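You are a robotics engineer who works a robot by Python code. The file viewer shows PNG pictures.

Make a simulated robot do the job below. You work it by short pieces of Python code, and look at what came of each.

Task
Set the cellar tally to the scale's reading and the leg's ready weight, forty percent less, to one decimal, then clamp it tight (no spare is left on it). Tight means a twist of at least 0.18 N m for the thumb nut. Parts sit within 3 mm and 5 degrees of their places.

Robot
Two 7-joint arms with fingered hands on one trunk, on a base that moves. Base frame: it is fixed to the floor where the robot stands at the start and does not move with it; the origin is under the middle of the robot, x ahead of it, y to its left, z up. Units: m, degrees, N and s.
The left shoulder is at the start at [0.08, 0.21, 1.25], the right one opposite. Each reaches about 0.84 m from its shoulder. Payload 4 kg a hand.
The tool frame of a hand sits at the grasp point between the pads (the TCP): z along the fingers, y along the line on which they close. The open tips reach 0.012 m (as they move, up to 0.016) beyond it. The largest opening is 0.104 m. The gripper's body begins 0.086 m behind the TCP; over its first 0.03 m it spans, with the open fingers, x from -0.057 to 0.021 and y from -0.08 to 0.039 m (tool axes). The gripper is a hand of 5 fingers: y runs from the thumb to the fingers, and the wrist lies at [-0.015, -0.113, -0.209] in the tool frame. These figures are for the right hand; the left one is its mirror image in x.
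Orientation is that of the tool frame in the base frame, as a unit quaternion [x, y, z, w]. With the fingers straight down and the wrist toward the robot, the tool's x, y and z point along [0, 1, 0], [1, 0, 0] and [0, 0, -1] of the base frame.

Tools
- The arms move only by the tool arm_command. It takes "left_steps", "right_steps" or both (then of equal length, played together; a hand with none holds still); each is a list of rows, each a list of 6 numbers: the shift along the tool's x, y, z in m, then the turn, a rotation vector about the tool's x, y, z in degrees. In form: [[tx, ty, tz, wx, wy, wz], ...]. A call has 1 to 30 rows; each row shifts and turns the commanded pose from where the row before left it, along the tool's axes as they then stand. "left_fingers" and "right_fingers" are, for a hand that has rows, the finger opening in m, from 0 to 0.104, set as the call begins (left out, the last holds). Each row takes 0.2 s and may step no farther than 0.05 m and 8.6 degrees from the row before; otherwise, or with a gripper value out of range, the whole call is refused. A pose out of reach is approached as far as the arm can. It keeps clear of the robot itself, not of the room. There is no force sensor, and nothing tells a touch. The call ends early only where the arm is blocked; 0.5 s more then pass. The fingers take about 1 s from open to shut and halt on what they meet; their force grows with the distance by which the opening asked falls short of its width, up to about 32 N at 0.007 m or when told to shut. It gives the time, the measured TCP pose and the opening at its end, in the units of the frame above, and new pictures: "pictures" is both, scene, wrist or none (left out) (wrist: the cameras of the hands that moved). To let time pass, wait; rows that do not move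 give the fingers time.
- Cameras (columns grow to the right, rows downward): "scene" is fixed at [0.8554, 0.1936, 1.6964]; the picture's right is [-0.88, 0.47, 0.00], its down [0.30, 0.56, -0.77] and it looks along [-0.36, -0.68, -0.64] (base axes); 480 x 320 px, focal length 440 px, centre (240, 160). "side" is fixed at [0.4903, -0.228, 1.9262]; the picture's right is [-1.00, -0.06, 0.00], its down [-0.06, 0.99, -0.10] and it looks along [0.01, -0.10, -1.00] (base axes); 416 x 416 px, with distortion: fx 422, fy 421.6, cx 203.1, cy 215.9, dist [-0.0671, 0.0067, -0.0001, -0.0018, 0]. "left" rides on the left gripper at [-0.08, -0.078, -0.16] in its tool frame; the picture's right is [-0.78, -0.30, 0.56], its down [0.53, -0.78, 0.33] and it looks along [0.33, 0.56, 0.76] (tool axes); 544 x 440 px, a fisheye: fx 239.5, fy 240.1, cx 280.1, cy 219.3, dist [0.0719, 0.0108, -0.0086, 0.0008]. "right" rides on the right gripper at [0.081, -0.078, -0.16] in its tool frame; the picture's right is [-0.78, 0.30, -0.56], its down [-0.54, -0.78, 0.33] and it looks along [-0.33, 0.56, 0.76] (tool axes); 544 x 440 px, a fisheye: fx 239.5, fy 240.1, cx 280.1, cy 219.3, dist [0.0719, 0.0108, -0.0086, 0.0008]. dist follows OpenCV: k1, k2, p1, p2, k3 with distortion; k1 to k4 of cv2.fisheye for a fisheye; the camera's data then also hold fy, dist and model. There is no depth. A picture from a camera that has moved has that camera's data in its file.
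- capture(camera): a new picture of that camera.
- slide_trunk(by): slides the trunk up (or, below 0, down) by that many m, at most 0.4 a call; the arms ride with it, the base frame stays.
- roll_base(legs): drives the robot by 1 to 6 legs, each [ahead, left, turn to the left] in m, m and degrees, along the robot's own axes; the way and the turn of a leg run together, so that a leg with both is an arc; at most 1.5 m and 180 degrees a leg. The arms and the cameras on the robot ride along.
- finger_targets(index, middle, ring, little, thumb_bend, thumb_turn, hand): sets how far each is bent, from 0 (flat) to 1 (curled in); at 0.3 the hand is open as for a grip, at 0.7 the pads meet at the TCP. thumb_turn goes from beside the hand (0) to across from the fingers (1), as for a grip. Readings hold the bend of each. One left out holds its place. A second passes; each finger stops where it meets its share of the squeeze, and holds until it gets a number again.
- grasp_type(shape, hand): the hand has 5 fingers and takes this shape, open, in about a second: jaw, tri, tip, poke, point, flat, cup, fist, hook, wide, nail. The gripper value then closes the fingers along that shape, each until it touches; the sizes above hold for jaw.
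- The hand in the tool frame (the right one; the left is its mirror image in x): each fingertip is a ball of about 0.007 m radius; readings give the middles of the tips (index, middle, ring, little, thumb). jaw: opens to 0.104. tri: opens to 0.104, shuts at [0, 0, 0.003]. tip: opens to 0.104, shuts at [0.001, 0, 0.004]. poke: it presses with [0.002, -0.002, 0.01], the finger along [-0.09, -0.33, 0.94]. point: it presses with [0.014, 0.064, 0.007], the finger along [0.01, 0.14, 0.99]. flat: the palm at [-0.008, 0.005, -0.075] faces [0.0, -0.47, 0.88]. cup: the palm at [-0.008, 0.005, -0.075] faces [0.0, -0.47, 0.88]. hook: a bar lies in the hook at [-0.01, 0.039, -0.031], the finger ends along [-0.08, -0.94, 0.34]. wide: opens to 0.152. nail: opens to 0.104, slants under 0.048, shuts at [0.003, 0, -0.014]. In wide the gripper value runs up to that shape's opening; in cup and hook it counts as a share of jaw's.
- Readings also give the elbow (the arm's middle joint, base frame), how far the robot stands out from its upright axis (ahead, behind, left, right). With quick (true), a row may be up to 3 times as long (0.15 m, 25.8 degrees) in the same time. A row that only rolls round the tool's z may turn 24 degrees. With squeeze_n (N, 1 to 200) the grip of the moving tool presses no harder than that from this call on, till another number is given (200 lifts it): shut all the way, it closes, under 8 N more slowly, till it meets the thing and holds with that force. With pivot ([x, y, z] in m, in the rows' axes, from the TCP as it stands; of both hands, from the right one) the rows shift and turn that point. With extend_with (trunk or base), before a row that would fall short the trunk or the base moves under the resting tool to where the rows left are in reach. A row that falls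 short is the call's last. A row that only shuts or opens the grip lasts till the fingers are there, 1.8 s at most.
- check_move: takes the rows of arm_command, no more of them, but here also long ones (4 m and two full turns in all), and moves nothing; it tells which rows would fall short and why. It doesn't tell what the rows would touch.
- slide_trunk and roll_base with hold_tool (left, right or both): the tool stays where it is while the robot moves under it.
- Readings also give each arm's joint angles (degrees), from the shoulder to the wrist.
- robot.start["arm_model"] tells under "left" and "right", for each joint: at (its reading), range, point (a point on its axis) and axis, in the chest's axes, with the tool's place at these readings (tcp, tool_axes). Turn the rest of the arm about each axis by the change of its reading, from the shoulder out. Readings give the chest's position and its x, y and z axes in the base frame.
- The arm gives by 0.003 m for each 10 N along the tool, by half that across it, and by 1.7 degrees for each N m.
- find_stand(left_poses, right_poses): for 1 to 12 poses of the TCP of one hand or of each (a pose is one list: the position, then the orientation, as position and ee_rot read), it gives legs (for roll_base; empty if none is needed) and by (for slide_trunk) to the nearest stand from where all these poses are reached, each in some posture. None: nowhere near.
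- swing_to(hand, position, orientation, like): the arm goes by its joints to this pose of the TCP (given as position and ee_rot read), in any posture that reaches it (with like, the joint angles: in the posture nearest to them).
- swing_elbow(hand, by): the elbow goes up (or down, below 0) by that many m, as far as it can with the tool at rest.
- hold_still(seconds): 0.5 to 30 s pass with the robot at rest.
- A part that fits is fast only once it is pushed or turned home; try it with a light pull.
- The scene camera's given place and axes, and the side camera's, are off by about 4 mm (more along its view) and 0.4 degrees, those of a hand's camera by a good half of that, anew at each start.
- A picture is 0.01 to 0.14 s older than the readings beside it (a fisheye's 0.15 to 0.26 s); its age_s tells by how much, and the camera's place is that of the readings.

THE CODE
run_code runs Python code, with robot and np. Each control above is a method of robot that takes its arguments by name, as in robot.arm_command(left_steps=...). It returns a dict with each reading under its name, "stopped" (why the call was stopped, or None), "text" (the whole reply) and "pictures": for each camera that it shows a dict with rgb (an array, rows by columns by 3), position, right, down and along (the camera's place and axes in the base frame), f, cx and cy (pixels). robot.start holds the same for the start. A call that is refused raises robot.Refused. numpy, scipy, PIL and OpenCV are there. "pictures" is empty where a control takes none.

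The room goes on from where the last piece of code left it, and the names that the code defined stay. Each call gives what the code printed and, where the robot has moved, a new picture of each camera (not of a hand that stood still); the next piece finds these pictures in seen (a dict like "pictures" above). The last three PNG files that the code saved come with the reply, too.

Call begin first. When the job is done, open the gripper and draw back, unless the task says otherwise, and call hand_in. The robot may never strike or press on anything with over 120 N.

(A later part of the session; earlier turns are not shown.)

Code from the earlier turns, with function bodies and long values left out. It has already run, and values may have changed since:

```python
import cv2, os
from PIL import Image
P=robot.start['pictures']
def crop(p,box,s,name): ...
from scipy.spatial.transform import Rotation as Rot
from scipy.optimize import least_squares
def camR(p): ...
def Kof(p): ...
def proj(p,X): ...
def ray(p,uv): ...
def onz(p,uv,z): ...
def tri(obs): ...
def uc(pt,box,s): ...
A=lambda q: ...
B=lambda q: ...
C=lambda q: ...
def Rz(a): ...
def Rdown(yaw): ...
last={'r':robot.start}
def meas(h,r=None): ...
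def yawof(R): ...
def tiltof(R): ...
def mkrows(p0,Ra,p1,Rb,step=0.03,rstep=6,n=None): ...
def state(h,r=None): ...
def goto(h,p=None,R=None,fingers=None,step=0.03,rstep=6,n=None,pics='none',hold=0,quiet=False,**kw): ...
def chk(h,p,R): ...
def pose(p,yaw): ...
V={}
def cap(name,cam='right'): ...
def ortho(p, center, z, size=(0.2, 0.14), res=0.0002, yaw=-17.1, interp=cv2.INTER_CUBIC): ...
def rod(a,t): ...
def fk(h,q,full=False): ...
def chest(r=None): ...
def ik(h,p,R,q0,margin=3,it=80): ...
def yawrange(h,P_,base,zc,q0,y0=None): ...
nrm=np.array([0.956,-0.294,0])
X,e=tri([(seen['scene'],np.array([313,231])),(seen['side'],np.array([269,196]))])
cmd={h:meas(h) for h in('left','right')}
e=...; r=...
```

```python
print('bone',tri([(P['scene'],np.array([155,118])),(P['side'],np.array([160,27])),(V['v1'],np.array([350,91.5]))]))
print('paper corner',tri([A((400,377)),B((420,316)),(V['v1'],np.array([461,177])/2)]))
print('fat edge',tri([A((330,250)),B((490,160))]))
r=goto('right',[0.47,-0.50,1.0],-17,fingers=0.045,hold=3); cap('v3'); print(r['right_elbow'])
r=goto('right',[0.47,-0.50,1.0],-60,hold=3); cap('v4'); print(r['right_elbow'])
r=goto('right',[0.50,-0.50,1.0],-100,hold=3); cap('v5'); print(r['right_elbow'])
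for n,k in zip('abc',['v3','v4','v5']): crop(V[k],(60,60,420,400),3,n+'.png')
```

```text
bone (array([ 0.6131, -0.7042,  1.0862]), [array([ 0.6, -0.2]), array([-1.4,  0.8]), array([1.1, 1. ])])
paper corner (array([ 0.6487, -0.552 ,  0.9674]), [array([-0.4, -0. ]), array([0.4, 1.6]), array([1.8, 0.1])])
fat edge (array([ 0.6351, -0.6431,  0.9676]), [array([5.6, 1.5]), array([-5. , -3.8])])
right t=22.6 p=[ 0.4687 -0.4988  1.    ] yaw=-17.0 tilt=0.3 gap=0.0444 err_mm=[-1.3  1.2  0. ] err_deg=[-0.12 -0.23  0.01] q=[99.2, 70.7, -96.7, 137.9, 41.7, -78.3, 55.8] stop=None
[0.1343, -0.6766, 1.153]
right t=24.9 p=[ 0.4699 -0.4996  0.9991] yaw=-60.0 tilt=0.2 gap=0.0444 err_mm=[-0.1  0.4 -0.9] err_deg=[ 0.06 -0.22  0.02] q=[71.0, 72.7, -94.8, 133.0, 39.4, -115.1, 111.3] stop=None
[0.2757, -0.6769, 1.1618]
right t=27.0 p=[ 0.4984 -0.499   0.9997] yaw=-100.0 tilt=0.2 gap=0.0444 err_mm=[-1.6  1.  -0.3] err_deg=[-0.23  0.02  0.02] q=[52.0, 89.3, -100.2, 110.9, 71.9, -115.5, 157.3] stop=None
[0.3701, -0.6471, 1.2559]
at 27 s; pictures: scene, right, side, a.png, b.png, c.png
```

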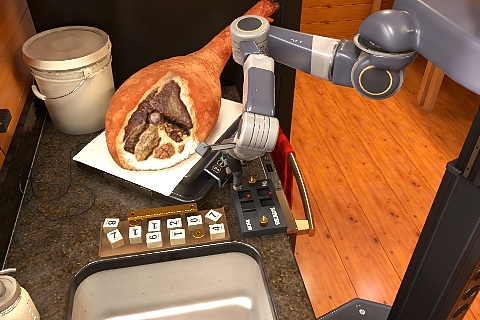

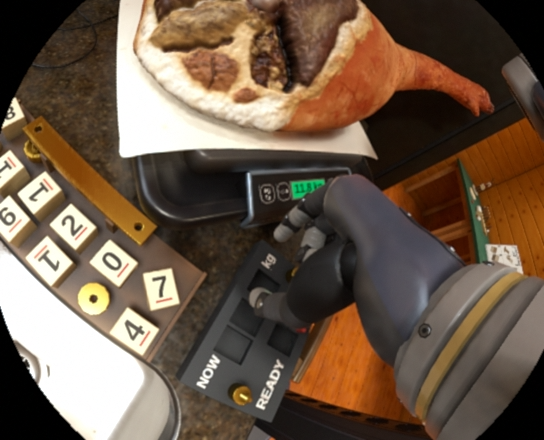

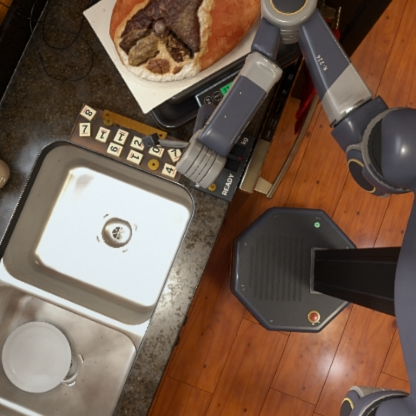

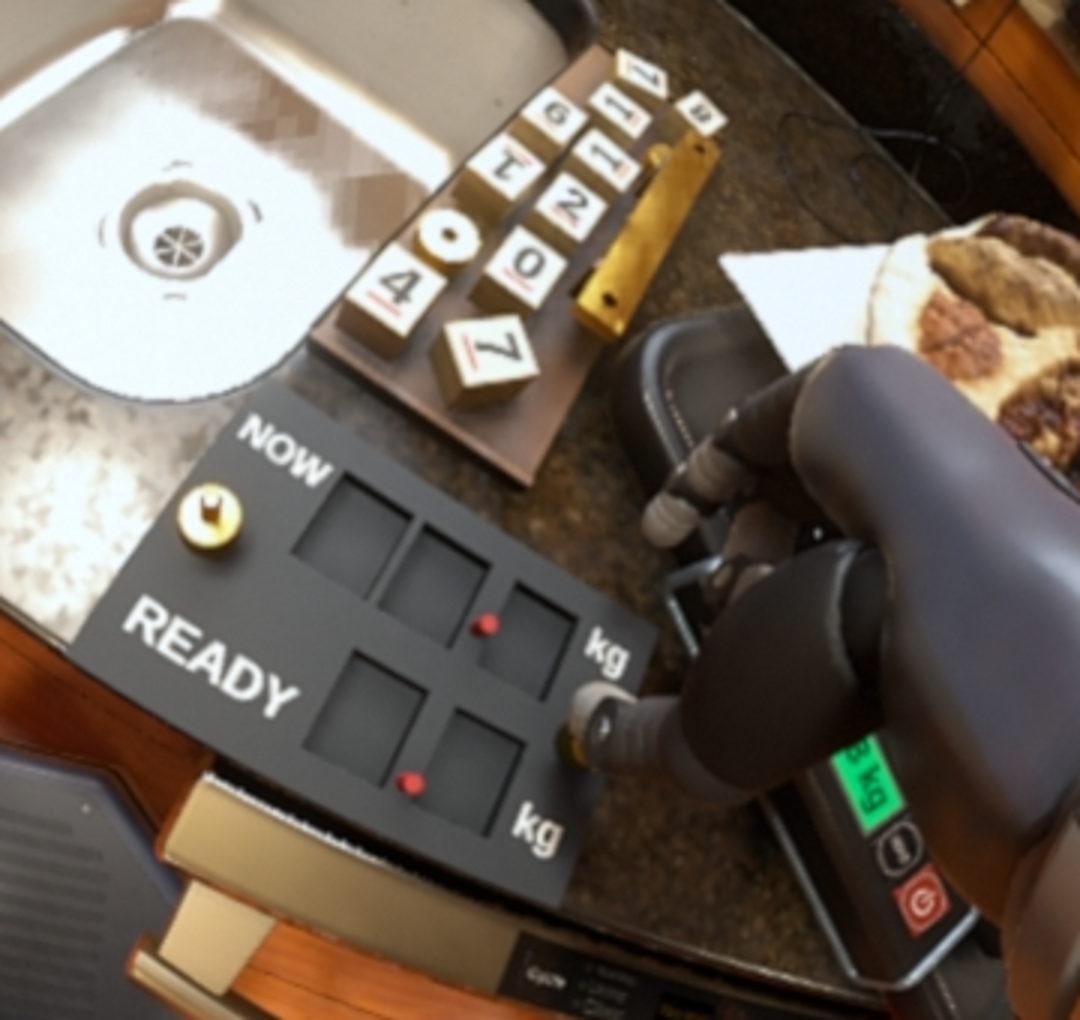

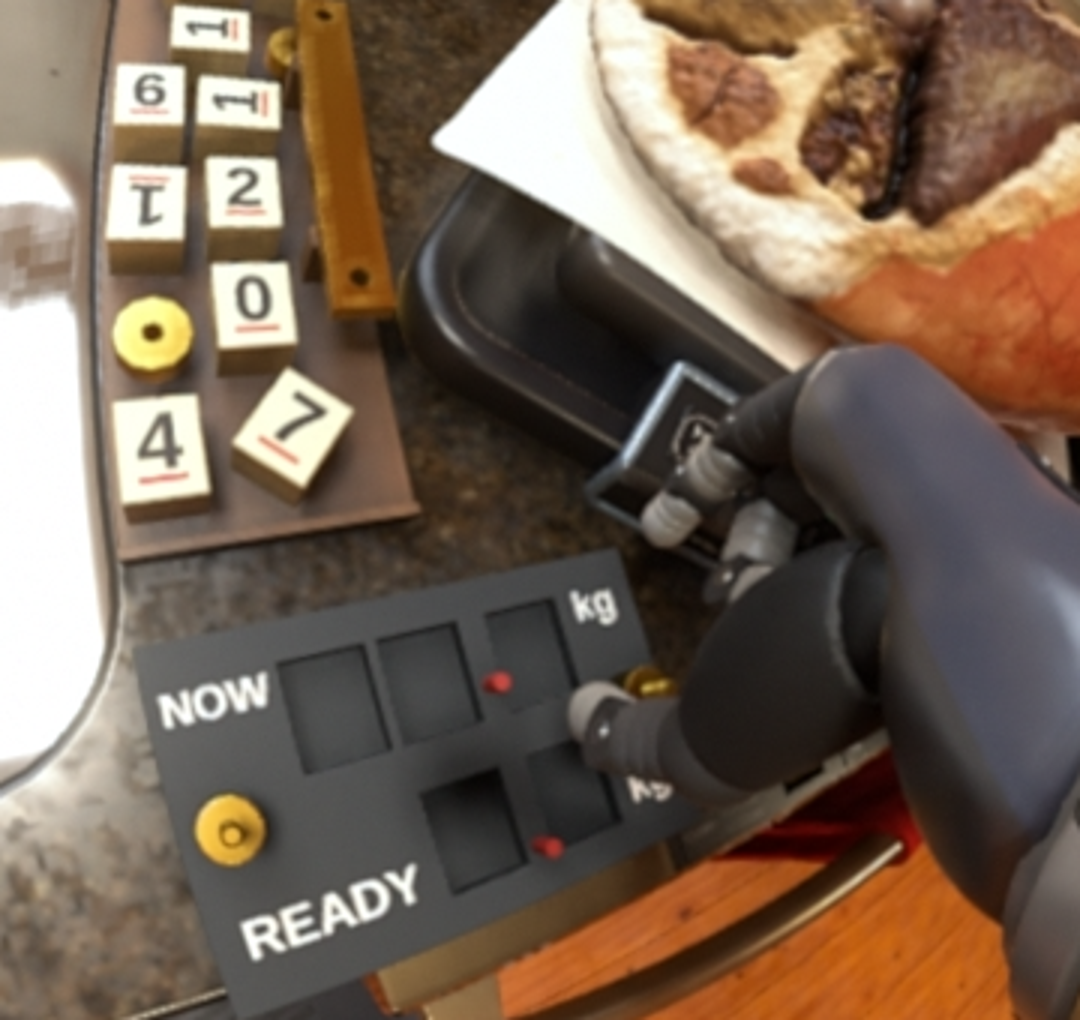

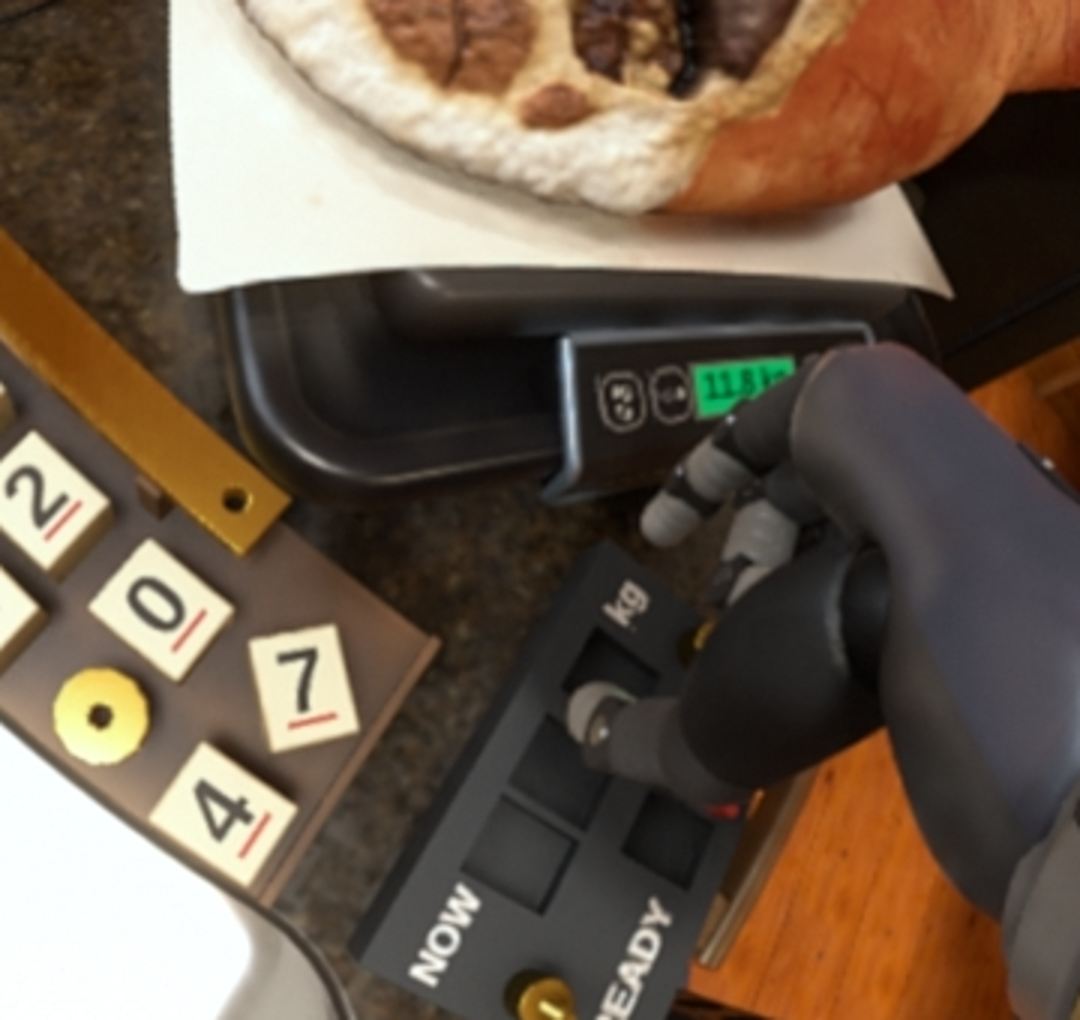

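```python
r=goto('right',[0.56,-0.47,1.02],-50,hold=3); cap('v6'); print(r['right_elbow'])
r=goto('right',[0.64,-0.51,1.02],-17,hold=3); cap('v7'); print(r['right_elbow'])
r=goto('right',[0.74,-0.55,1.02],-25,hold=3); cap('v8'); print(r['right_elbow'])
r=goto('right',[0.75,-0.56,1.02],-60,hold=3); cap('v9'); print(r['right_elbow'])
for n,k in zip('abc',['v7','v8','v9']): crop(V[k],(60,60,420,400),3,n+'.png')
```

```text
right t=29.5 p=[ 0.5605 -0.4704  1.0198] yaw=-50.0 tilt=0.3 gap=0.0444 err_mm=[ 0.5 -0.4 -0.2] err_deg=[-0.32 -0.12 -0.01] q=[56.0, 99.9, -100.9, 118.1, 59.2, -90.7, 114.8] stop=None
[0.3467, -0.6573, 1.3064]
right t=32.2 p=[ 0.6389 -0.5081  1.0194] yaw=-17.0 tilt=0.3 gap=0.0444 err_mm=[-1.1  1.9 -0.6] err_deg=[-0.28 -0.2   0.01] q=[66.1, 98.7, -101.9, 104.3, 60.2, -57.6, 68.1] stop=None
[0.3026, -0.6778, 1.2992]
right t=33.7 p=[ 0.7385 -0.5494  1.0216] yaw=-24.9 tilt=0.4 gap=0.0444 err_mm=[-1.5  0.6  1.6] err_deg=[-0.38  0.17  0.09] q=[52.7, 96.7, -102.1, 77.4, 66.9, -57.6, 60.4] stop=None
[0.3657, -0.6507, 1.2863]
right t=35.6 p=[ 0.7496 -0.5594  1.0214] yaw=-59.6 tilt=0.3 gap=0.0444 err_mm=[-0.4  0.6  1.4] err_deg=[-0.17  0.19  0.38] q=[39.9, 95.6, -103.4, 65.6, 63.1, -78.7, 91.0] stop=None
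[0.4146, -0.6088, 1.2868]
at 36 s; pictures: scene, right, side, a.png, b.png, c.png
```

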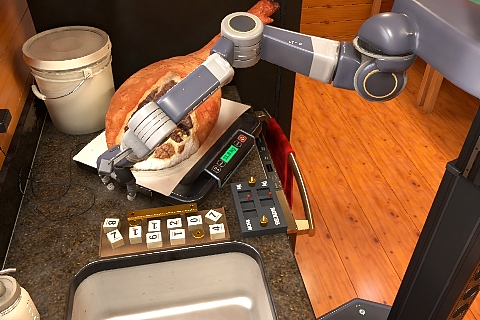

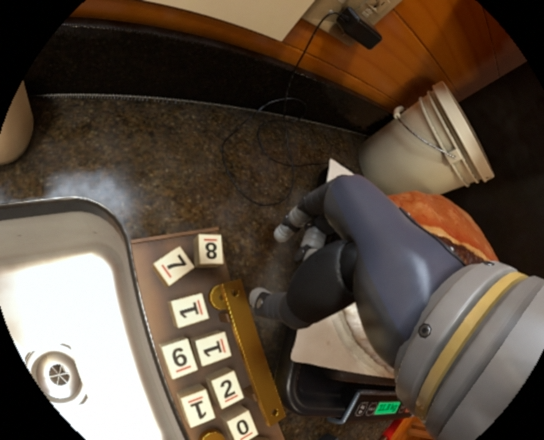

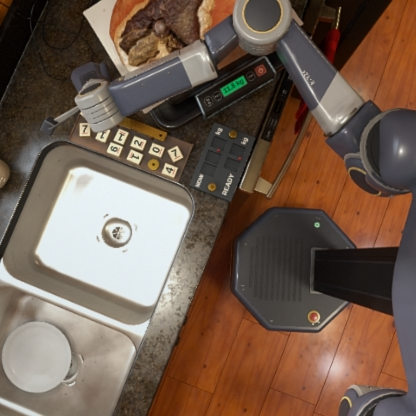

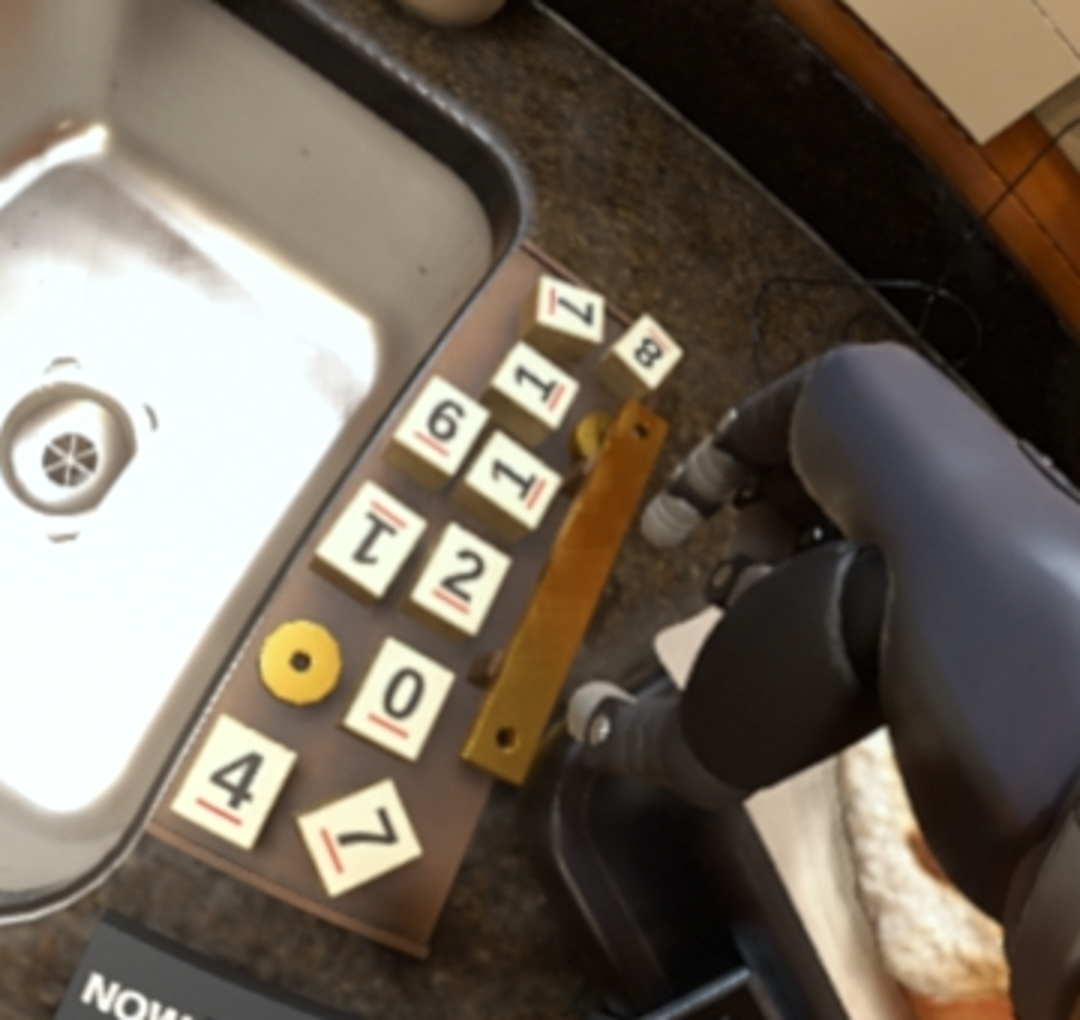

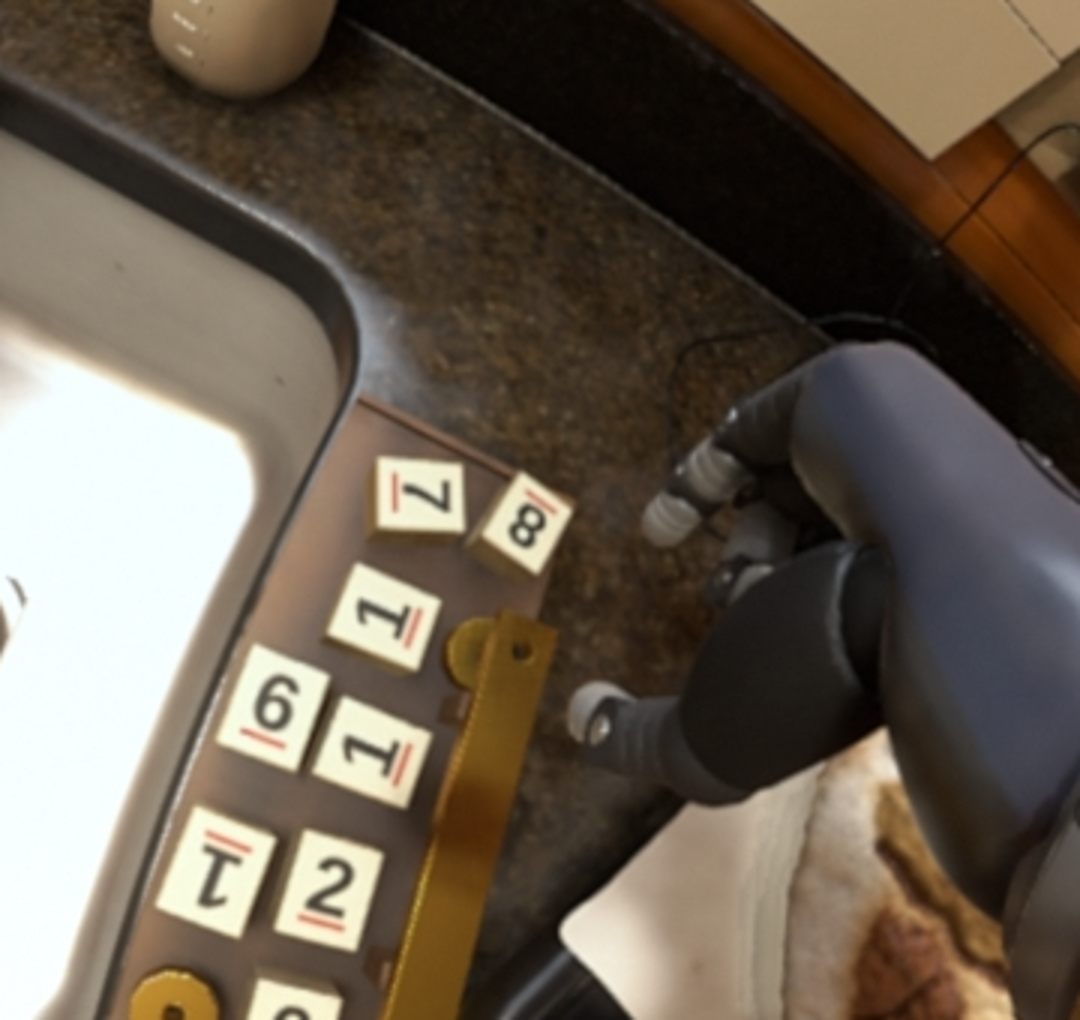

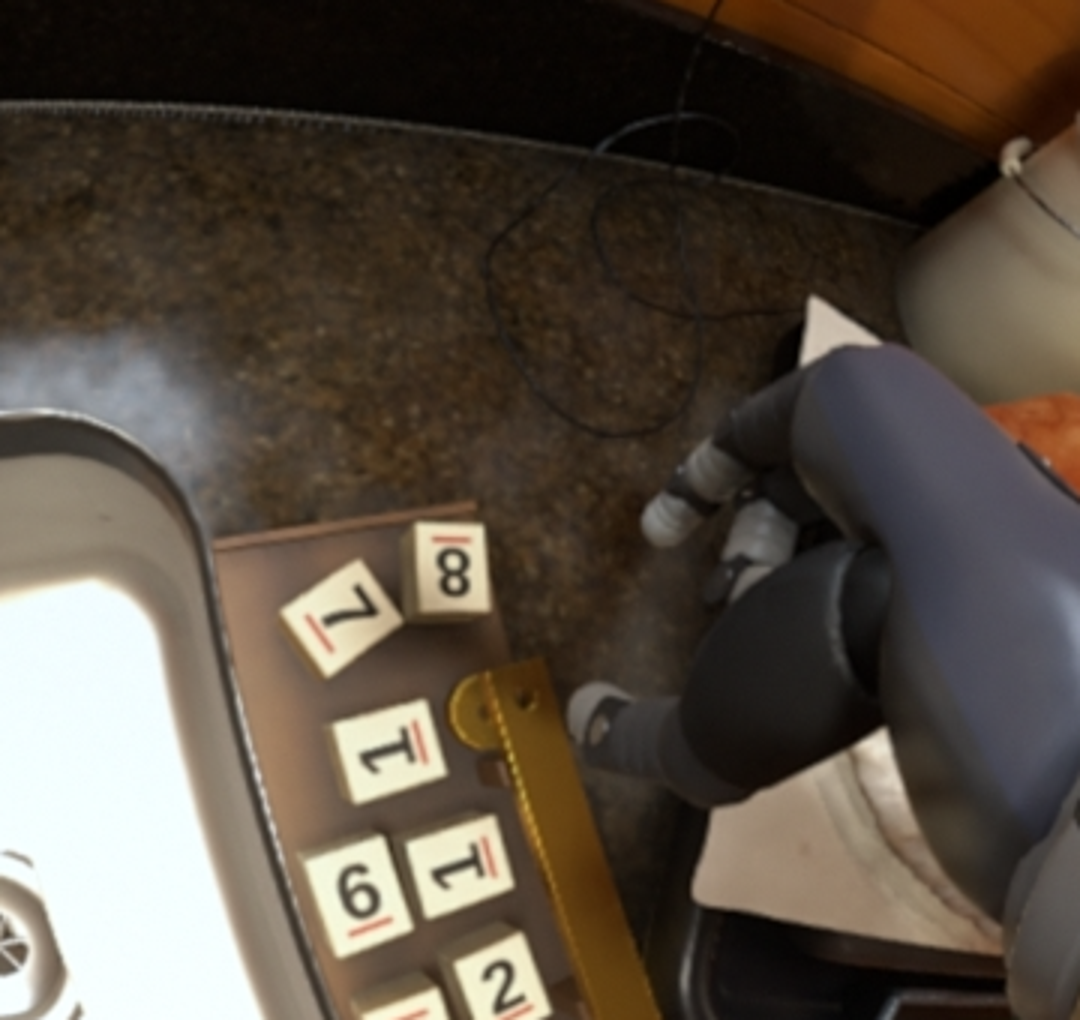

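```python
from PIL import ImageDraw
def omap(p,center,z,size,res,yaw=-17.1,grid=0.01,lab=True):
    im=Image.fromarray(ortho(p,center,z,size,res,yaw)); d=ImageDraw.Draw(im)
    return im
def o2w(px,center,z,size,res,yaw=-17.1):
    W,H=int(size[0]/res),int(size[1]/res)
    up=np.array([np.cos(np.radians(yaw)),np.sin(np.radians(yaw)),0]); rt=np.array([up[1],-up[0],0])
    return np.array([center[0],center[1],z])+(px[0]-W/2)*res*rt-(px[1]-H/2)*res*up
cT=(0.69,-0.49)
ims=[ortho(V[k],cT,0.942,(0.13,0.31),0.00033) for k in('v7','v8','v4')]
Image.fromarray(np.hstack(ims)).save('a.png'); print(ims[0].shape)
cY=(0.46,-0.455)
ims=[ortho(V[k],cY,0.935,(0.2,0.125),0.0003) for k in('v3','v4','v1','v2')]
Image.fromarray(np.vstack([np.hstack(ims[:2]),np.hstack(ims[2:])])).save('b.png'); print(ims[0].shape)
```

```text
(939, 393, 3)
(416, 666, 3)
at 36 s; pictures: a.png, b.png
```

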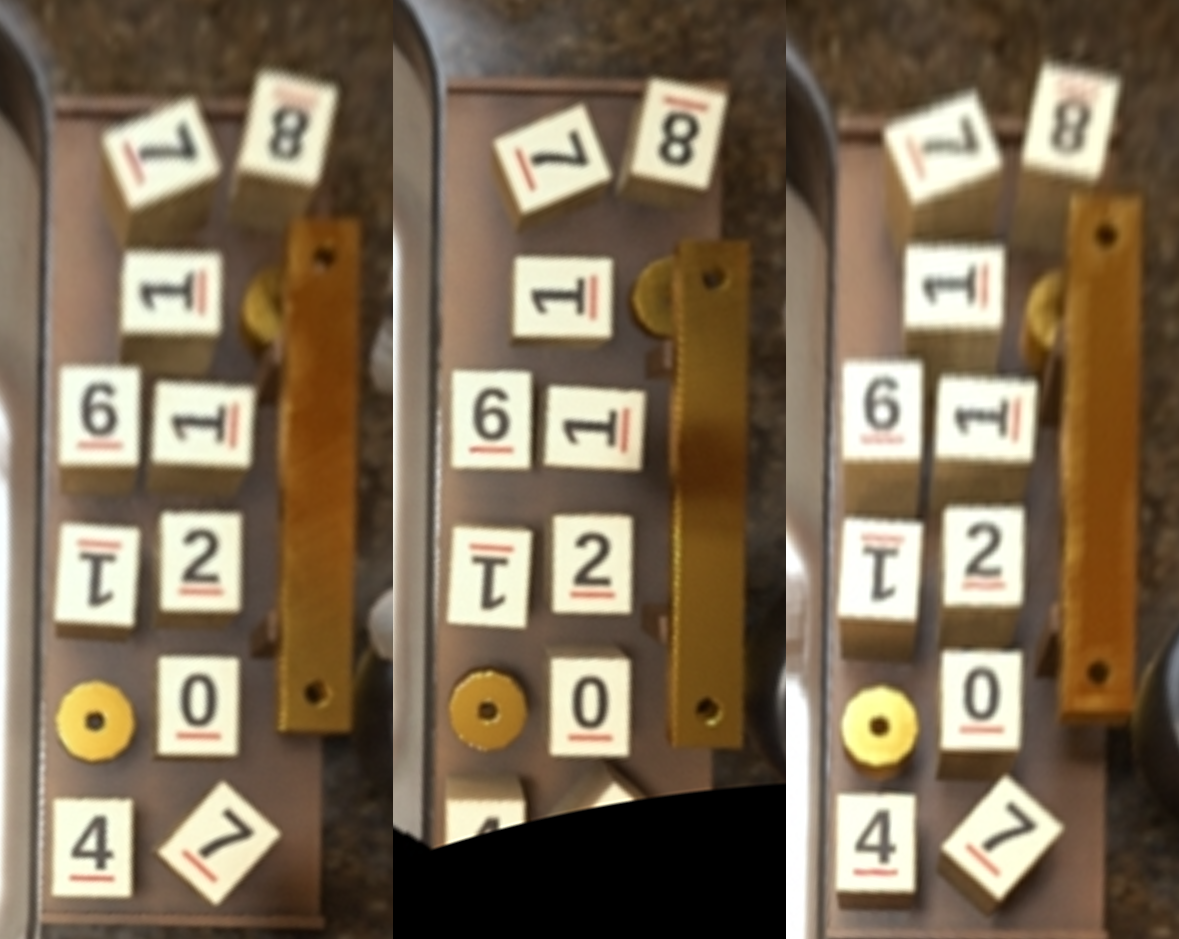

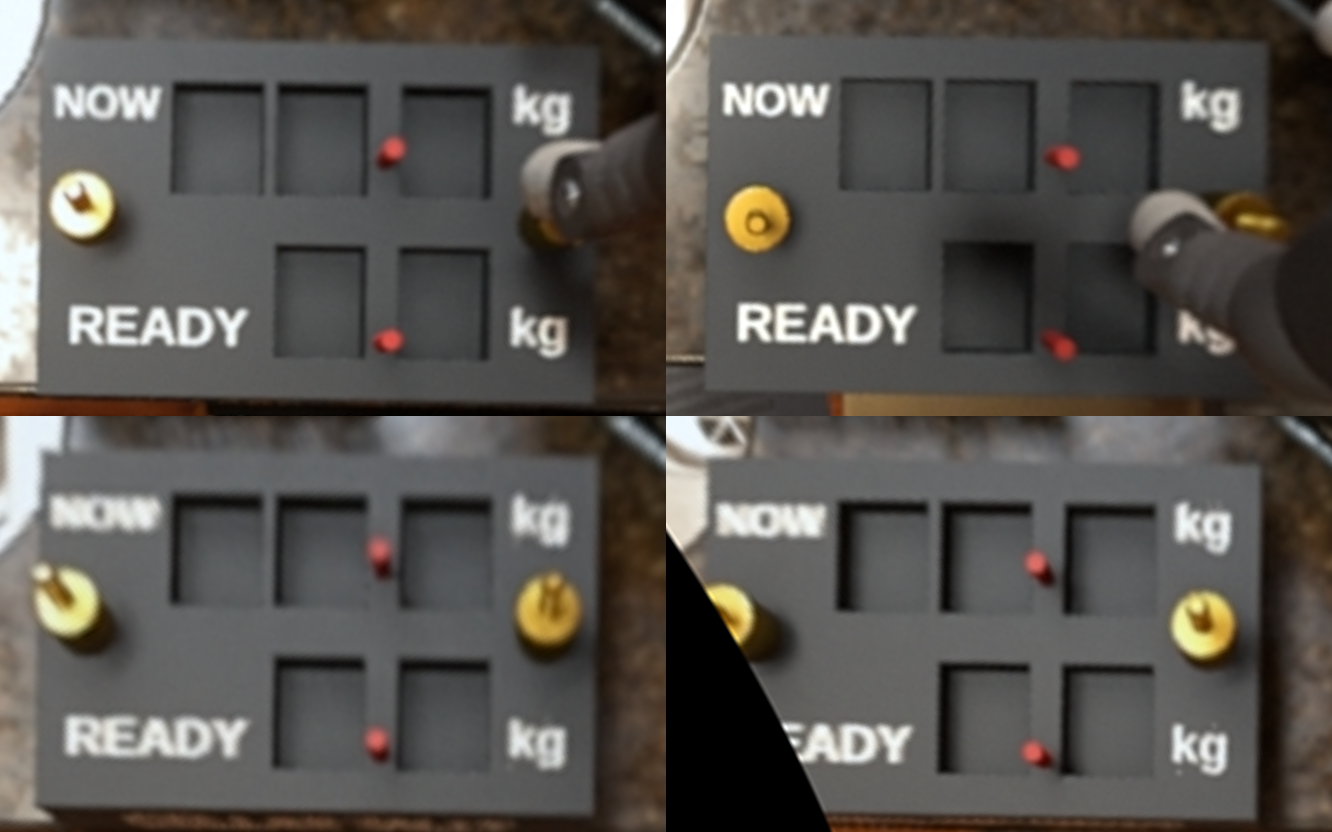

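```python
from scipy.ndimage import map_coordinates, gaussian_filter
# nominal mount
r=robot.capture(camera='right'); p=r['pictures']['right']; print(r.keys())
pt,Rt=meas('right'); 
Ms=[];ts=[]
for pp,rr in [(p,last['r']),(P['right'],robot.start)]:
    pt,Rt=meas('right',rr); Ms.append(camR(pp)@Rt); ts.append(Rt.T@(pp['position']-pt))
print(Ms,ts)
U,_,Vt=np.linalg.svd(sum(Ms)); MNT={'right':(U@Vt,np.mean(ts,0))}
def toolpose(p,h='right'):
    M,t=MNT[h]; Rt=camR(p).T@M; return p['position']-Rt@t,Rt
def rv(x): return Rot.from_rotvec(x).as_matrix()
def mkcam(p,pt,Rt,dm,h='right'):
    M,t=MNT[h]; Rc=rv(dm[3:]).T@M@Rt.T
    q=dict(p); q['position']=pt+Rt@(t+dm[:3]); q['right'],q['down'],q['along']=Rc; return q
def adj(p,dv,dm,h='right'):
    pt,Rt=toolpose(p,h); return mkcam(p,pt+dv[:3],rv(dv[3:])@Rt,dm,h)
def frame(x,y,yaw):
    a=np.radians(yaw); up=np.array([np.cos(a),np.sin(a),0]); rt=np.array([up[1],-up[0],0]); return np.array([x,y,0]),rt,up
def rect_edges(c,rt,up,w,h,n=5,inset=0.15):
    # returns points, tangents, inward dirs
    out=[]; s=np.linspace(-0.5+inset,0.5-inset,n)
    for a,b,la,lb in((rt,up,w,h),(rt,-up,w,h),(up,rt,h,w),(up,-rt,h,w)):
        for k in s: out.append((c+a*la*k+b*lb/2,a,-b))
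    return out
def circ_edges(c,rad,n=16,ex=np.array([1.,0,0]),ey=np.array([0,1.,0])):
    out=[]
    for a in np.arange(n)*2*np.pi/n:
        d=np.cos(a)*ex+np.sin(a)*ey; out.append((c+rad*d,-np.sin(a)*ex+np.cos(a)*ey,-d))
    return out
def normals(cam,X,T,I):
    uv=proj(cam,X); t=proj(cam,X+T*1e-4)-uv; t/=np.linalg.norm(t,axis=1)[:,None]
    n=np.c_[-t[:,1],t[:,0]]; i=proj(cam,X+I*1e-4)-uv; n*=np.sign((n*i).sum(1))[:,None]
    return uv,t,n
def search(img,uv,t,n,sign,rng=3,wid=1.0):
    s=np.arange(-rng-1,rng+1.01,0.1)
    prof=0
    for k in(-wid,0,wid):
        q=uv[:,None,:]+s[None,:,None]*n[:,None,:]+k*t[:,None,:]
        prof=prof+map_coordinates(img,[q[...,1],q[...,0]],order=3,mode='nearest')/3
    g=(prof[:,10:]-prof[:,:-10]); sm=s[5:-5]
    g=np.where(np.asarray(sign)[:,None]==0,np.abs(g),g*np.asarray(sign)[:,None])
    i=g.argmax(1); ok=(i>0)&(i<len(sm)-1)
    return uv+sm[i][:,None]*n, g.max(1)*ok
def gray(p): return p['rgb'].astype(float).mean(2)
hm=np.zeros((440,544),np.uint8)
cv2.fillPoly(hm,[np.array([(268,235),(290,200),(335,168),(375,172),(470,250),(544,260),(544,440),(405,440),(385,365),(345,315),(300,335),(250,320),(243,290),(262,280),(285,285),(290,255)])],1)
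yy,xx=np.mgrid[:440,:544]; hm[np.hypot(xx-280,yy-219)>275]=1; hm[:5]=1;hm[-5:]=1;hm[:,:5]=1;hm[:,-5:]=1
def valid(uv,m=None):
    m=hm if m is None else m
    u=np.clip(np.round(uv[:,0]).astype(int),0,543); v=np.clip(np.round(uv[:,1]).astype(int),0,439); return m[v,u]==0
T0={'7f':((162,155),-66),'8':((286,130),168),'1a':((172,291),90),'1b':((203,423),87),'6':((99,414),0),'1c':((97,573),178),'2':((200,561),0),'0':((198,705),0),'4':((92,846),0),'7':((219,843),-42)}
TL={k:list(o2w(px,cT,0.942,(0.13,0.31),0.00033)[:2])+[a-17.1] for k,(px,a) in T0.items()}
tn=list(TL)
# tally: centre, yaw ; pockets in tally frame (right, up)
c=o2w((320,220),cY,0.935,(0.2,0.125),0.0003)
def unpack(x):
    return dict(dm=x[:6],tw=x[6],th=x[7],tz=x[8],Y=x[9:12],yz=x[12],yw=x[13],yh=x[14],pw=x[15],ph=x[16],px=x[17:20],py=x[20:22],T=x[22:52].reshape(10,3),dv=x[52:].reshape(-1,6))
def model(m):
    E=[];sg=[];wt=[]
    for k in range(10):
        o,rt,up=frame(*m['T'][k]); e=rect_edges(o+[0,0,m['tz']],rt,up,m['tw'],m['th']); E+=e; sg+=[1]*len(e); wt+=[1]*len(e)
    o,rt,up=frame(*m['Y']); o=o+[0,0,m['yz']]
    for i,j in((0,0),(1,0),(2,0),(1,1),(2,1)):
        e=rect_edges(o+rt*m['px'][i]+up*m['py'][j],rt,up,m['pw'],m['ph']); E+=e; sg+=[-1]*len(e); wt+=[2]*len(e)
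    e=rect_edges(o,rt,up,m['yw'],m['yh'],12,0.05); E+=e; sg+=[0]*len(e); wt+=[3]*len(e)
    return [np.array([e[i] for e in E]) for i in range(3)]+[np.array(sg),np.array(wt)]
views=['v1','v2','v3','v4','v5','v6','v7','v8','v9']
x=np.r_[np.zeros(6),0.026,0.032,0.942,c[0],c[1],-17.6,0.935,0.167,0.106,0.0276,0.0335,-0.0307,0.0007,0.0378,0.024,-0.024,np.array([TL[k] for k in tn]).ravel(),np.zeros(6*len(views))]
for it,rng in enumerate([4,3,2,1.5]):
    m=unpack(x); X,T,I,sg,wt=model(m); obs=[]
    for i,k in enumerate(views):
        cam=adj(V[k],m['dv'][i],m['dm']); uv,t,n=normals(cam,X,T,I); q,g=search(gray(V[k]),uv,t,n,sg,rng)
        dist=np.linalg.norm(X-cam['position'],axis=1)
        ok=valid(uv)&(g>np.where(wt==1,20,5))&(dist<0.42); obs.append((ok,q,n))
    def res(x):
        m=unpack(x); X=model(m)[0]; out=[]
        for i,k in enumerate(views):
            ok,q,n=obs[i]; cam=adj(V[k],m['dv'][i],m['dm']); out.append(((proj(cam,X[ok])-q[ok])*n[ok]).sum(1)/np.where(wt[ok]==1,0.3,0.5))
        out.append((m['dv']/np.array([0.0007]*3+[np.radians(0.15)]*3)).ravel()*1.0); out.append(m['dm']/np.array([0.0025]*3+[np.radians(0.25)]*3))
        return np.concatenate(out)
    s=least_squares(res,x,loss='soft_l1',x_scale='jac',max_nfev=12); x=s.x; print(it,len(s.fun),np.median(np.abs(s.fun)))
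m=unpack(x)
for k,v in m.items(): print(k,v)
```

```text
dict_keys(['stopped', 'text', 'taken', 'pictures'])
[array([[-0.7759,  0.2947, -0.5578],
       [-0.5334, -0.7785,  0.3307],
       [-0.3368,  0.5542,  0.7612]]), array([[-0.7757,  0.295 , -0.558 ],
       [-0.5348, -0.7766,  0.3329],
       [-0.3351,  0.5567,  0.7601]])] [array([ 0.0802, -0.0777, -0.1593]), array([ 0.0793, -0.0782, -0.1586])]
0 2161 0.30513506595342527
1 2175 0.3214673914368725
2 2169 0.32562897584612044
3 2169 0.327574883088776
dm [-0.0019  0.0015 -0.     -0.0041  0.0012  0.    ]
tw 0.02601346022253628
th 0.0320352576651677
tz 0.9427322196196579
Y [  0.4574  -0.4521 -18.1204]
yz 0.9367612676845583
yw 0.16623743691337114
yh 0.10631917669082774
pw 0.027575800388423596
ph 0.03342660423744456
px [-0.0301  0.001   0.038 ]
py [ 0.0239 -0.0242]
T [[  0.791   -0.5112 -85.1063]
 [  0.7868  -0.5535 150.8482]
 [  0.7467  -0.5011  71.8115]
 [  0.7025  -0.4982  69.5084]
 [  0.7152  -0.4666 -17.8241]
 [  0.6659  -0.4506 158.8423]
 [  0.6598  -0.4842 -17.7802]
 [  0.6151  -0.4695 -17.8154]
 [  0.5809  -0.4225 -17.8461]
 [  0.57    -0.4628 -59.0324]]
dv [[-0.0001  0.0005  0.      0.      0.0008 -0.0002]
 [ 0.0004 -0.0005  0.0016  0.0016 -0.0007 -0.0001]
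 [-0.0002 -0.0005  0.0003  0.0006  0.0004 -0.0005]
 [-0.     -0.0004  0.0001  0.0013  0.0003 -0.0008]
 [-0.0003  0.0003 -0.0008 -0.0008  0.001  -0.0002]
 [ 0.0005  0.0006  0.0005 -0.0001  0.0017  0.0009]
 [-0.0002  0.0002 -0.0011  0.0012  0.0002  0.0004]
 [ 0.     -0.      0.0002 -0.0017  0.0003 -0.0004]
 [-0.0001 -0.0001 -0.0006 -0.0021 -0.0013  0.0002]]
at 36 s; pictures: none, as the robot has not moved
```

```python
M0=m; DM=m['dm'].copy(); CV={k:adj(V[k],m['dv'][i],DM) for i,k in enumerate(views)}
TILE={k:m['T'][i].copy() for i,k in enumerate(tn)}
oY,rY,uY=frame(*m['Y']); YZ=m['yz']; ez=np.array([0,0,1.])
def Yw(a,b,z): return oY+a*rY+b*uY+ez*z
def zoom(cam,X,half=30,s=8,curves=(),name=None):
    uv=proj(cam,X)[0]; x0,y0=int(round(uv[0]))-half,int(round(uv[1]))-half
    im=Image.fromarray(cam['rgb']).crop((x0,y0,x0+2*half,y0+2*half)).resize((2*half*s,2*half*s),Image.BICUBIC); d=ImageDraw.Draw(im)
    for C_,col in curves:
        q=(proj(cam,C_)-[x0,y0]+.5)*s-.5
        if len(q)==1: d.ellipse([q[0,0]-2,q[0,1]-2,q[0,0]+2,q[0,1]+2],outline=col)
        else: d.line([tuple(a) for a in q],fill=col,width=1)
    if name: im.save(name)
    return im,(x0,y0)
def circle(c,rad,R=np.eye(3)):
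    a=np.linspace(0,2*np.pi,40); return np.array(c)+np.c_[np.cos(a),np.sin(a),0*a]@R.T*rad
def rect(c,rt,up,w,h):
    k=[(-1,-1),(1,-1),(1,1),(-1,1),(-1,-1)]; pts=[c+a*w/2*rt+b*h/2*up for a,b in k]
    return np.vstack([np.linspace(pts[i],pts[i+1],8) for i in range(4)])
def sheet(ims,cols,name):
    w,h=ims[0].size; S=Image.new('RGB',(w*cols,h*((len(ims)+cols-1)//cols)))
    for i,im in enumerate(ims): S.paste(im,(w*(i%cols),h*(i//cols)))
    S.save(name)
def sideview(cam,c,size=(0.05,0.06),res=0.000125):
    # resample onto the vertical plane through c that faces the camera
    d=np.array(c)-cam['position']; d[2]=0; d/=np.linalg.norm(d); rt=np.array([d[1],-d[0],0])
    W,H=int(size[0]/res),int(size[1]/res); j,i=np.meshgrid(np.arange(W),np.arange(H))
    X=np.array(c)+((j-W/2)*res)[...,None]*rt-((i-H/2)*res)[...,None]*ez
    uv=proj(cam,X.reshape(-1,3)).reshape(H,W,2).astype(np.float32)
    return Image.fromarray(cv2.remap(cam['rgb'],uv[...,0],uv[...,1],cv2.INTER_CUBIC))
def post(a,zs=0.9495,zt=0.967): return [(circle(Yw(a,0,YZ),0.009),'cyan'),(circle(Yw(a,0,zs),0.009),'red'),(circle(Yw(a,0,zt),0.003),'lime')]
ims=[zoom(CV[k],Yw(a,0,0.95),22,8,post(a))[0] for a,ks in((-0.07,['v1','v2','v3','v4','v5','v6']),(0.07,['v1','v2','v4'])) for k in ks]
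sheet(ims,3,'a.png')
def tilebox(k,zb=0.9227):
    o,rt,up=frame(*TILE[k]); return [(rect(o+ez*M0['tz'],rt,up,0.026,0.032),'red'),(rect(o+ez*zb,rt,up,0.026,0.032),'cyan')]
ims=[zoom(CV[k],[*TILE[t][:2],0.935],30,6,tilebox(t))[0] for t,k in(('7','v2'),('7','v3'),('7','v4'),('4','v3'),('1c','v4'),('7f','v8'))]
sheet(ims,3,'b.png')
```

```text
at 36 s; pictures: a.png, b.png
```

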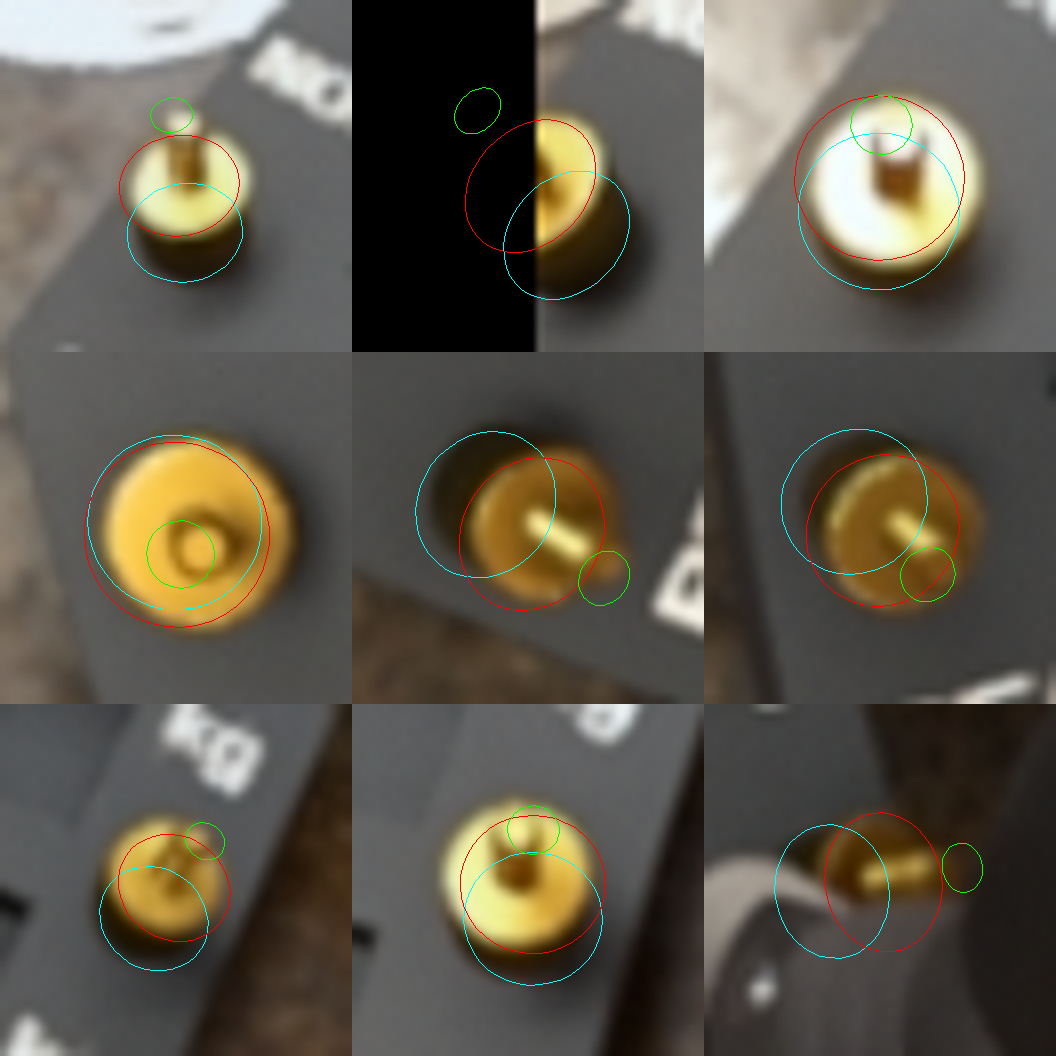

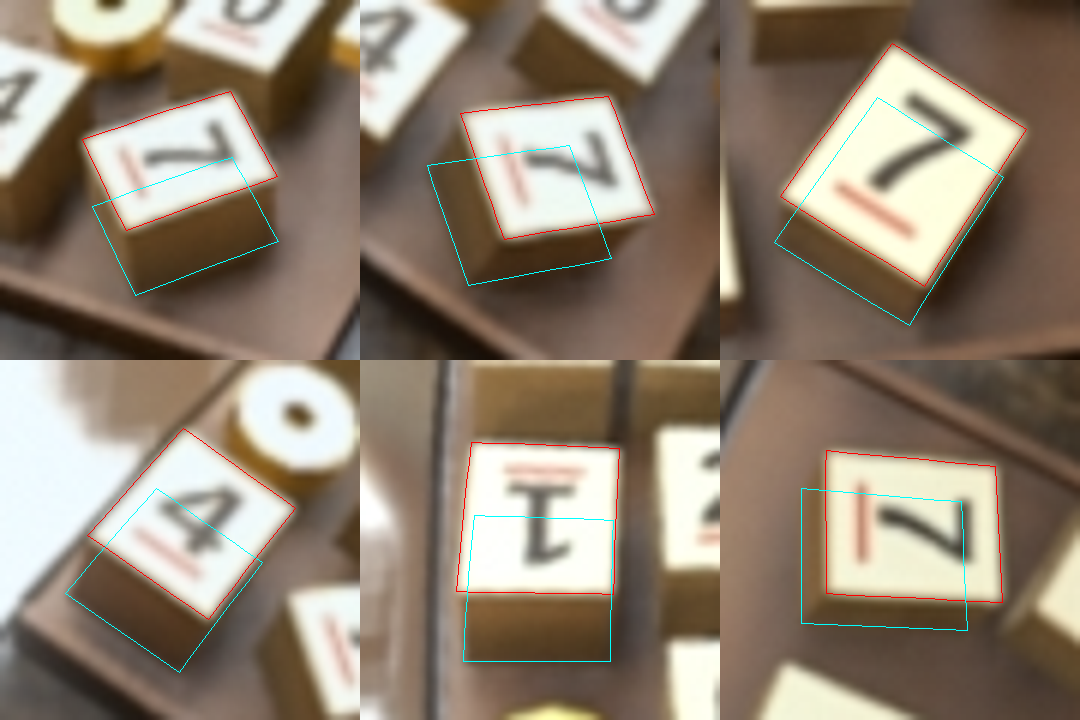

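```python
def fit(modelf,x0,cams,rngs=(3,2,1.5),gmin=8,masks=None,chan=None,prior=None,verbose=True):
    x=np.array(x0,float)
    for rng in rngs:
        E,sg=modelf(x); X,T,I=[np.array([e[i] for e in E]) for i in range(3)]; obs=[]
        for j,cam in enumerate(cams):
            uv,t,n=normals(cam,X,T,I); img=gray(cam) if chan is None else chan(cam); q,g=search(img,uv,t,n,np.array(sg),rng,0.7)
            ok=valid(uv,None if masks is None else masks[j])&(g>gmin); obs.append((ok,q,n))
        def res(x):
            X=np.array([e[0] for e in modelf(x)[0]]); out=[]
            for cam,(ok,q,n) in zip(cams,obs):
                if ok.any(): out.append(((proj(cam,X[ok])-q[ok])*n[ok]).sum(1)/0.3)
            if prior is not None: out.append(prior(x))
            return np.concatenate(out)
        s=least_squares(res,x,loss='cauchy',x_scale='jac'); x=s.x
    if verbose: print('n',len(s.fun),'med px',round(0.3*np.median(np.abs(s.fun)),3),'out',int((np.abs(s.fun)>2).sum()),np.round(x,5))
    return x
red=lambda c:c['rgb'][...,0].astype(float)
def mcirc(x): e=circ_edges(x[:3],x[3],24); return e,[1]*len(e)
pL=fit(mcirc,np.r_[Yw(-0.068,0,0.951),0.009],[CV[k] for k in('v1','v3','v4','v5','v6')],chan=red)
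pR=fit(mcirc,np.r_[Yw(0.068,0,0.951),0.009],[CV[k] for k in('v1','v2')],chan=red)
for q in(pL,pR): print((q[:3]-oY)@rY,(q[:3]-oY)@uY)
def mnut(x): e=circ_edges(x[:3],x[3],24); f=circ_edges(x[:3],x[4],10); return e+f,[1]*len(e)+[-1]*len(f)
n1=fit(mnut,[0.6215,-0.4365,0.935,0.0125,0.003],[CV[k] for k in('v3','v4','v5','v6','v7')],chan=red)
def mbar(x):
    o,rt,up=frame(x[0],x[1],x[3]); o=o+ez*x[2]
    e=rect_edges(o,rt,up,x[4],x[5],10,0.1); f=circ_edges(o+up*x[6],x[7],10)+circ_edges(o-up*x[6],x[7],10); return e+f,[0]*len(e)+[-1]*len(f)
h1,_=tri([(CV['v4'],uc((359,277),(60,60),3)),(CV['v5'],uc((234,500),(60,60),3)),(CV['v7'],uc((505,737),(60,60),3)),(CV['v3'],uc((609,299),(60,60),3))]); print(h1,_)
h2,_=tri([(CV['v8'],uc((521,650),(60,60),3)),(CV['v9'],uc((526,698),(60,60),3)),(CV['v7'],uc((641,429),(60,60),3)),(CV['v4'],uc((323,14),(60,60),3))]); print(h2,_,np.linalg.norm(h1-h2))
c=(h1+h2)/2
bar=fit(mbar,[*c,np.degrees(np.arctan2(*(h2-h1)[1::-1])),0.022,0.158,0.068,0.003],[CV[k] for k in('v4','v5','v6','v7','v8','v9')],chan=red)
ims=[zoom(CV[k],n1[:3],22,8,[(circle(n1[:3],n1[3]),'red'),(circle(n1[:3],n1[4]),'red'),(circle([*n1[:2],0.9227],n1[3]),'cyan')])[0] for k in('v1','v2','v3','v4','v5','v7')]
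sheet(ims,3,'a.png')
o,rt,up=frame(bar[0],bar[1],bar[3]); o=o+ez*bar[2]
cv=[(rect(o,rt,up,bar[4],bar[5]),'red'),(rect(o-ez*0.005,rt,up,bar[4],bar[5]),'cyan'),(circle(o+up*bar[6],bar[7]),'lime'),(circle(o-up*bar[6],bar[7]),'lime')]
ims=[zoom(CV[k],X,35,5,cv)[0] for k,X in(('v3',h1),('v4',h1),('v5',h1),('v7',h1),('v8',h2),('v9',h2))]
sheet(ims,3,'b.png')
```

```text
n 115 med px 0.203 out 3 [ 0.4786 -0.3874  0.9513  0.0088]
n 48 med px 0.188 out 1 [ 0.4361 -0.5166  0.9517  0.0088]
-0.06812664617941257 -1.2607965274599353e-05
0.06792116357744966 -0.0002321564972062114
n 170 med px 0.11 out 3 [ 0.6213 -0.4365  0.9347  0.013   0.0032]
[ 0.607  -0.5034  0.953 ] [array([-0. , -0.1]), array([-0. ,  0.1]), array([0.2, 0.1]), array([-0.1,  0. ])]
[ 0.7364 -0.5459  0.9535] [array([0.4, 0.3]), array([-0.5, -0. ]), array([-0.1,  0.2]), array([-0. , -0.2])] 0.1361544574172134
n 318 med px 0.19 out 35 [  0.6718  -0.5249   0.9526 -18.1793   0.0225   0.1604   0.0681   0.0032]
at 36 s; pictures: a.png, b.png
```

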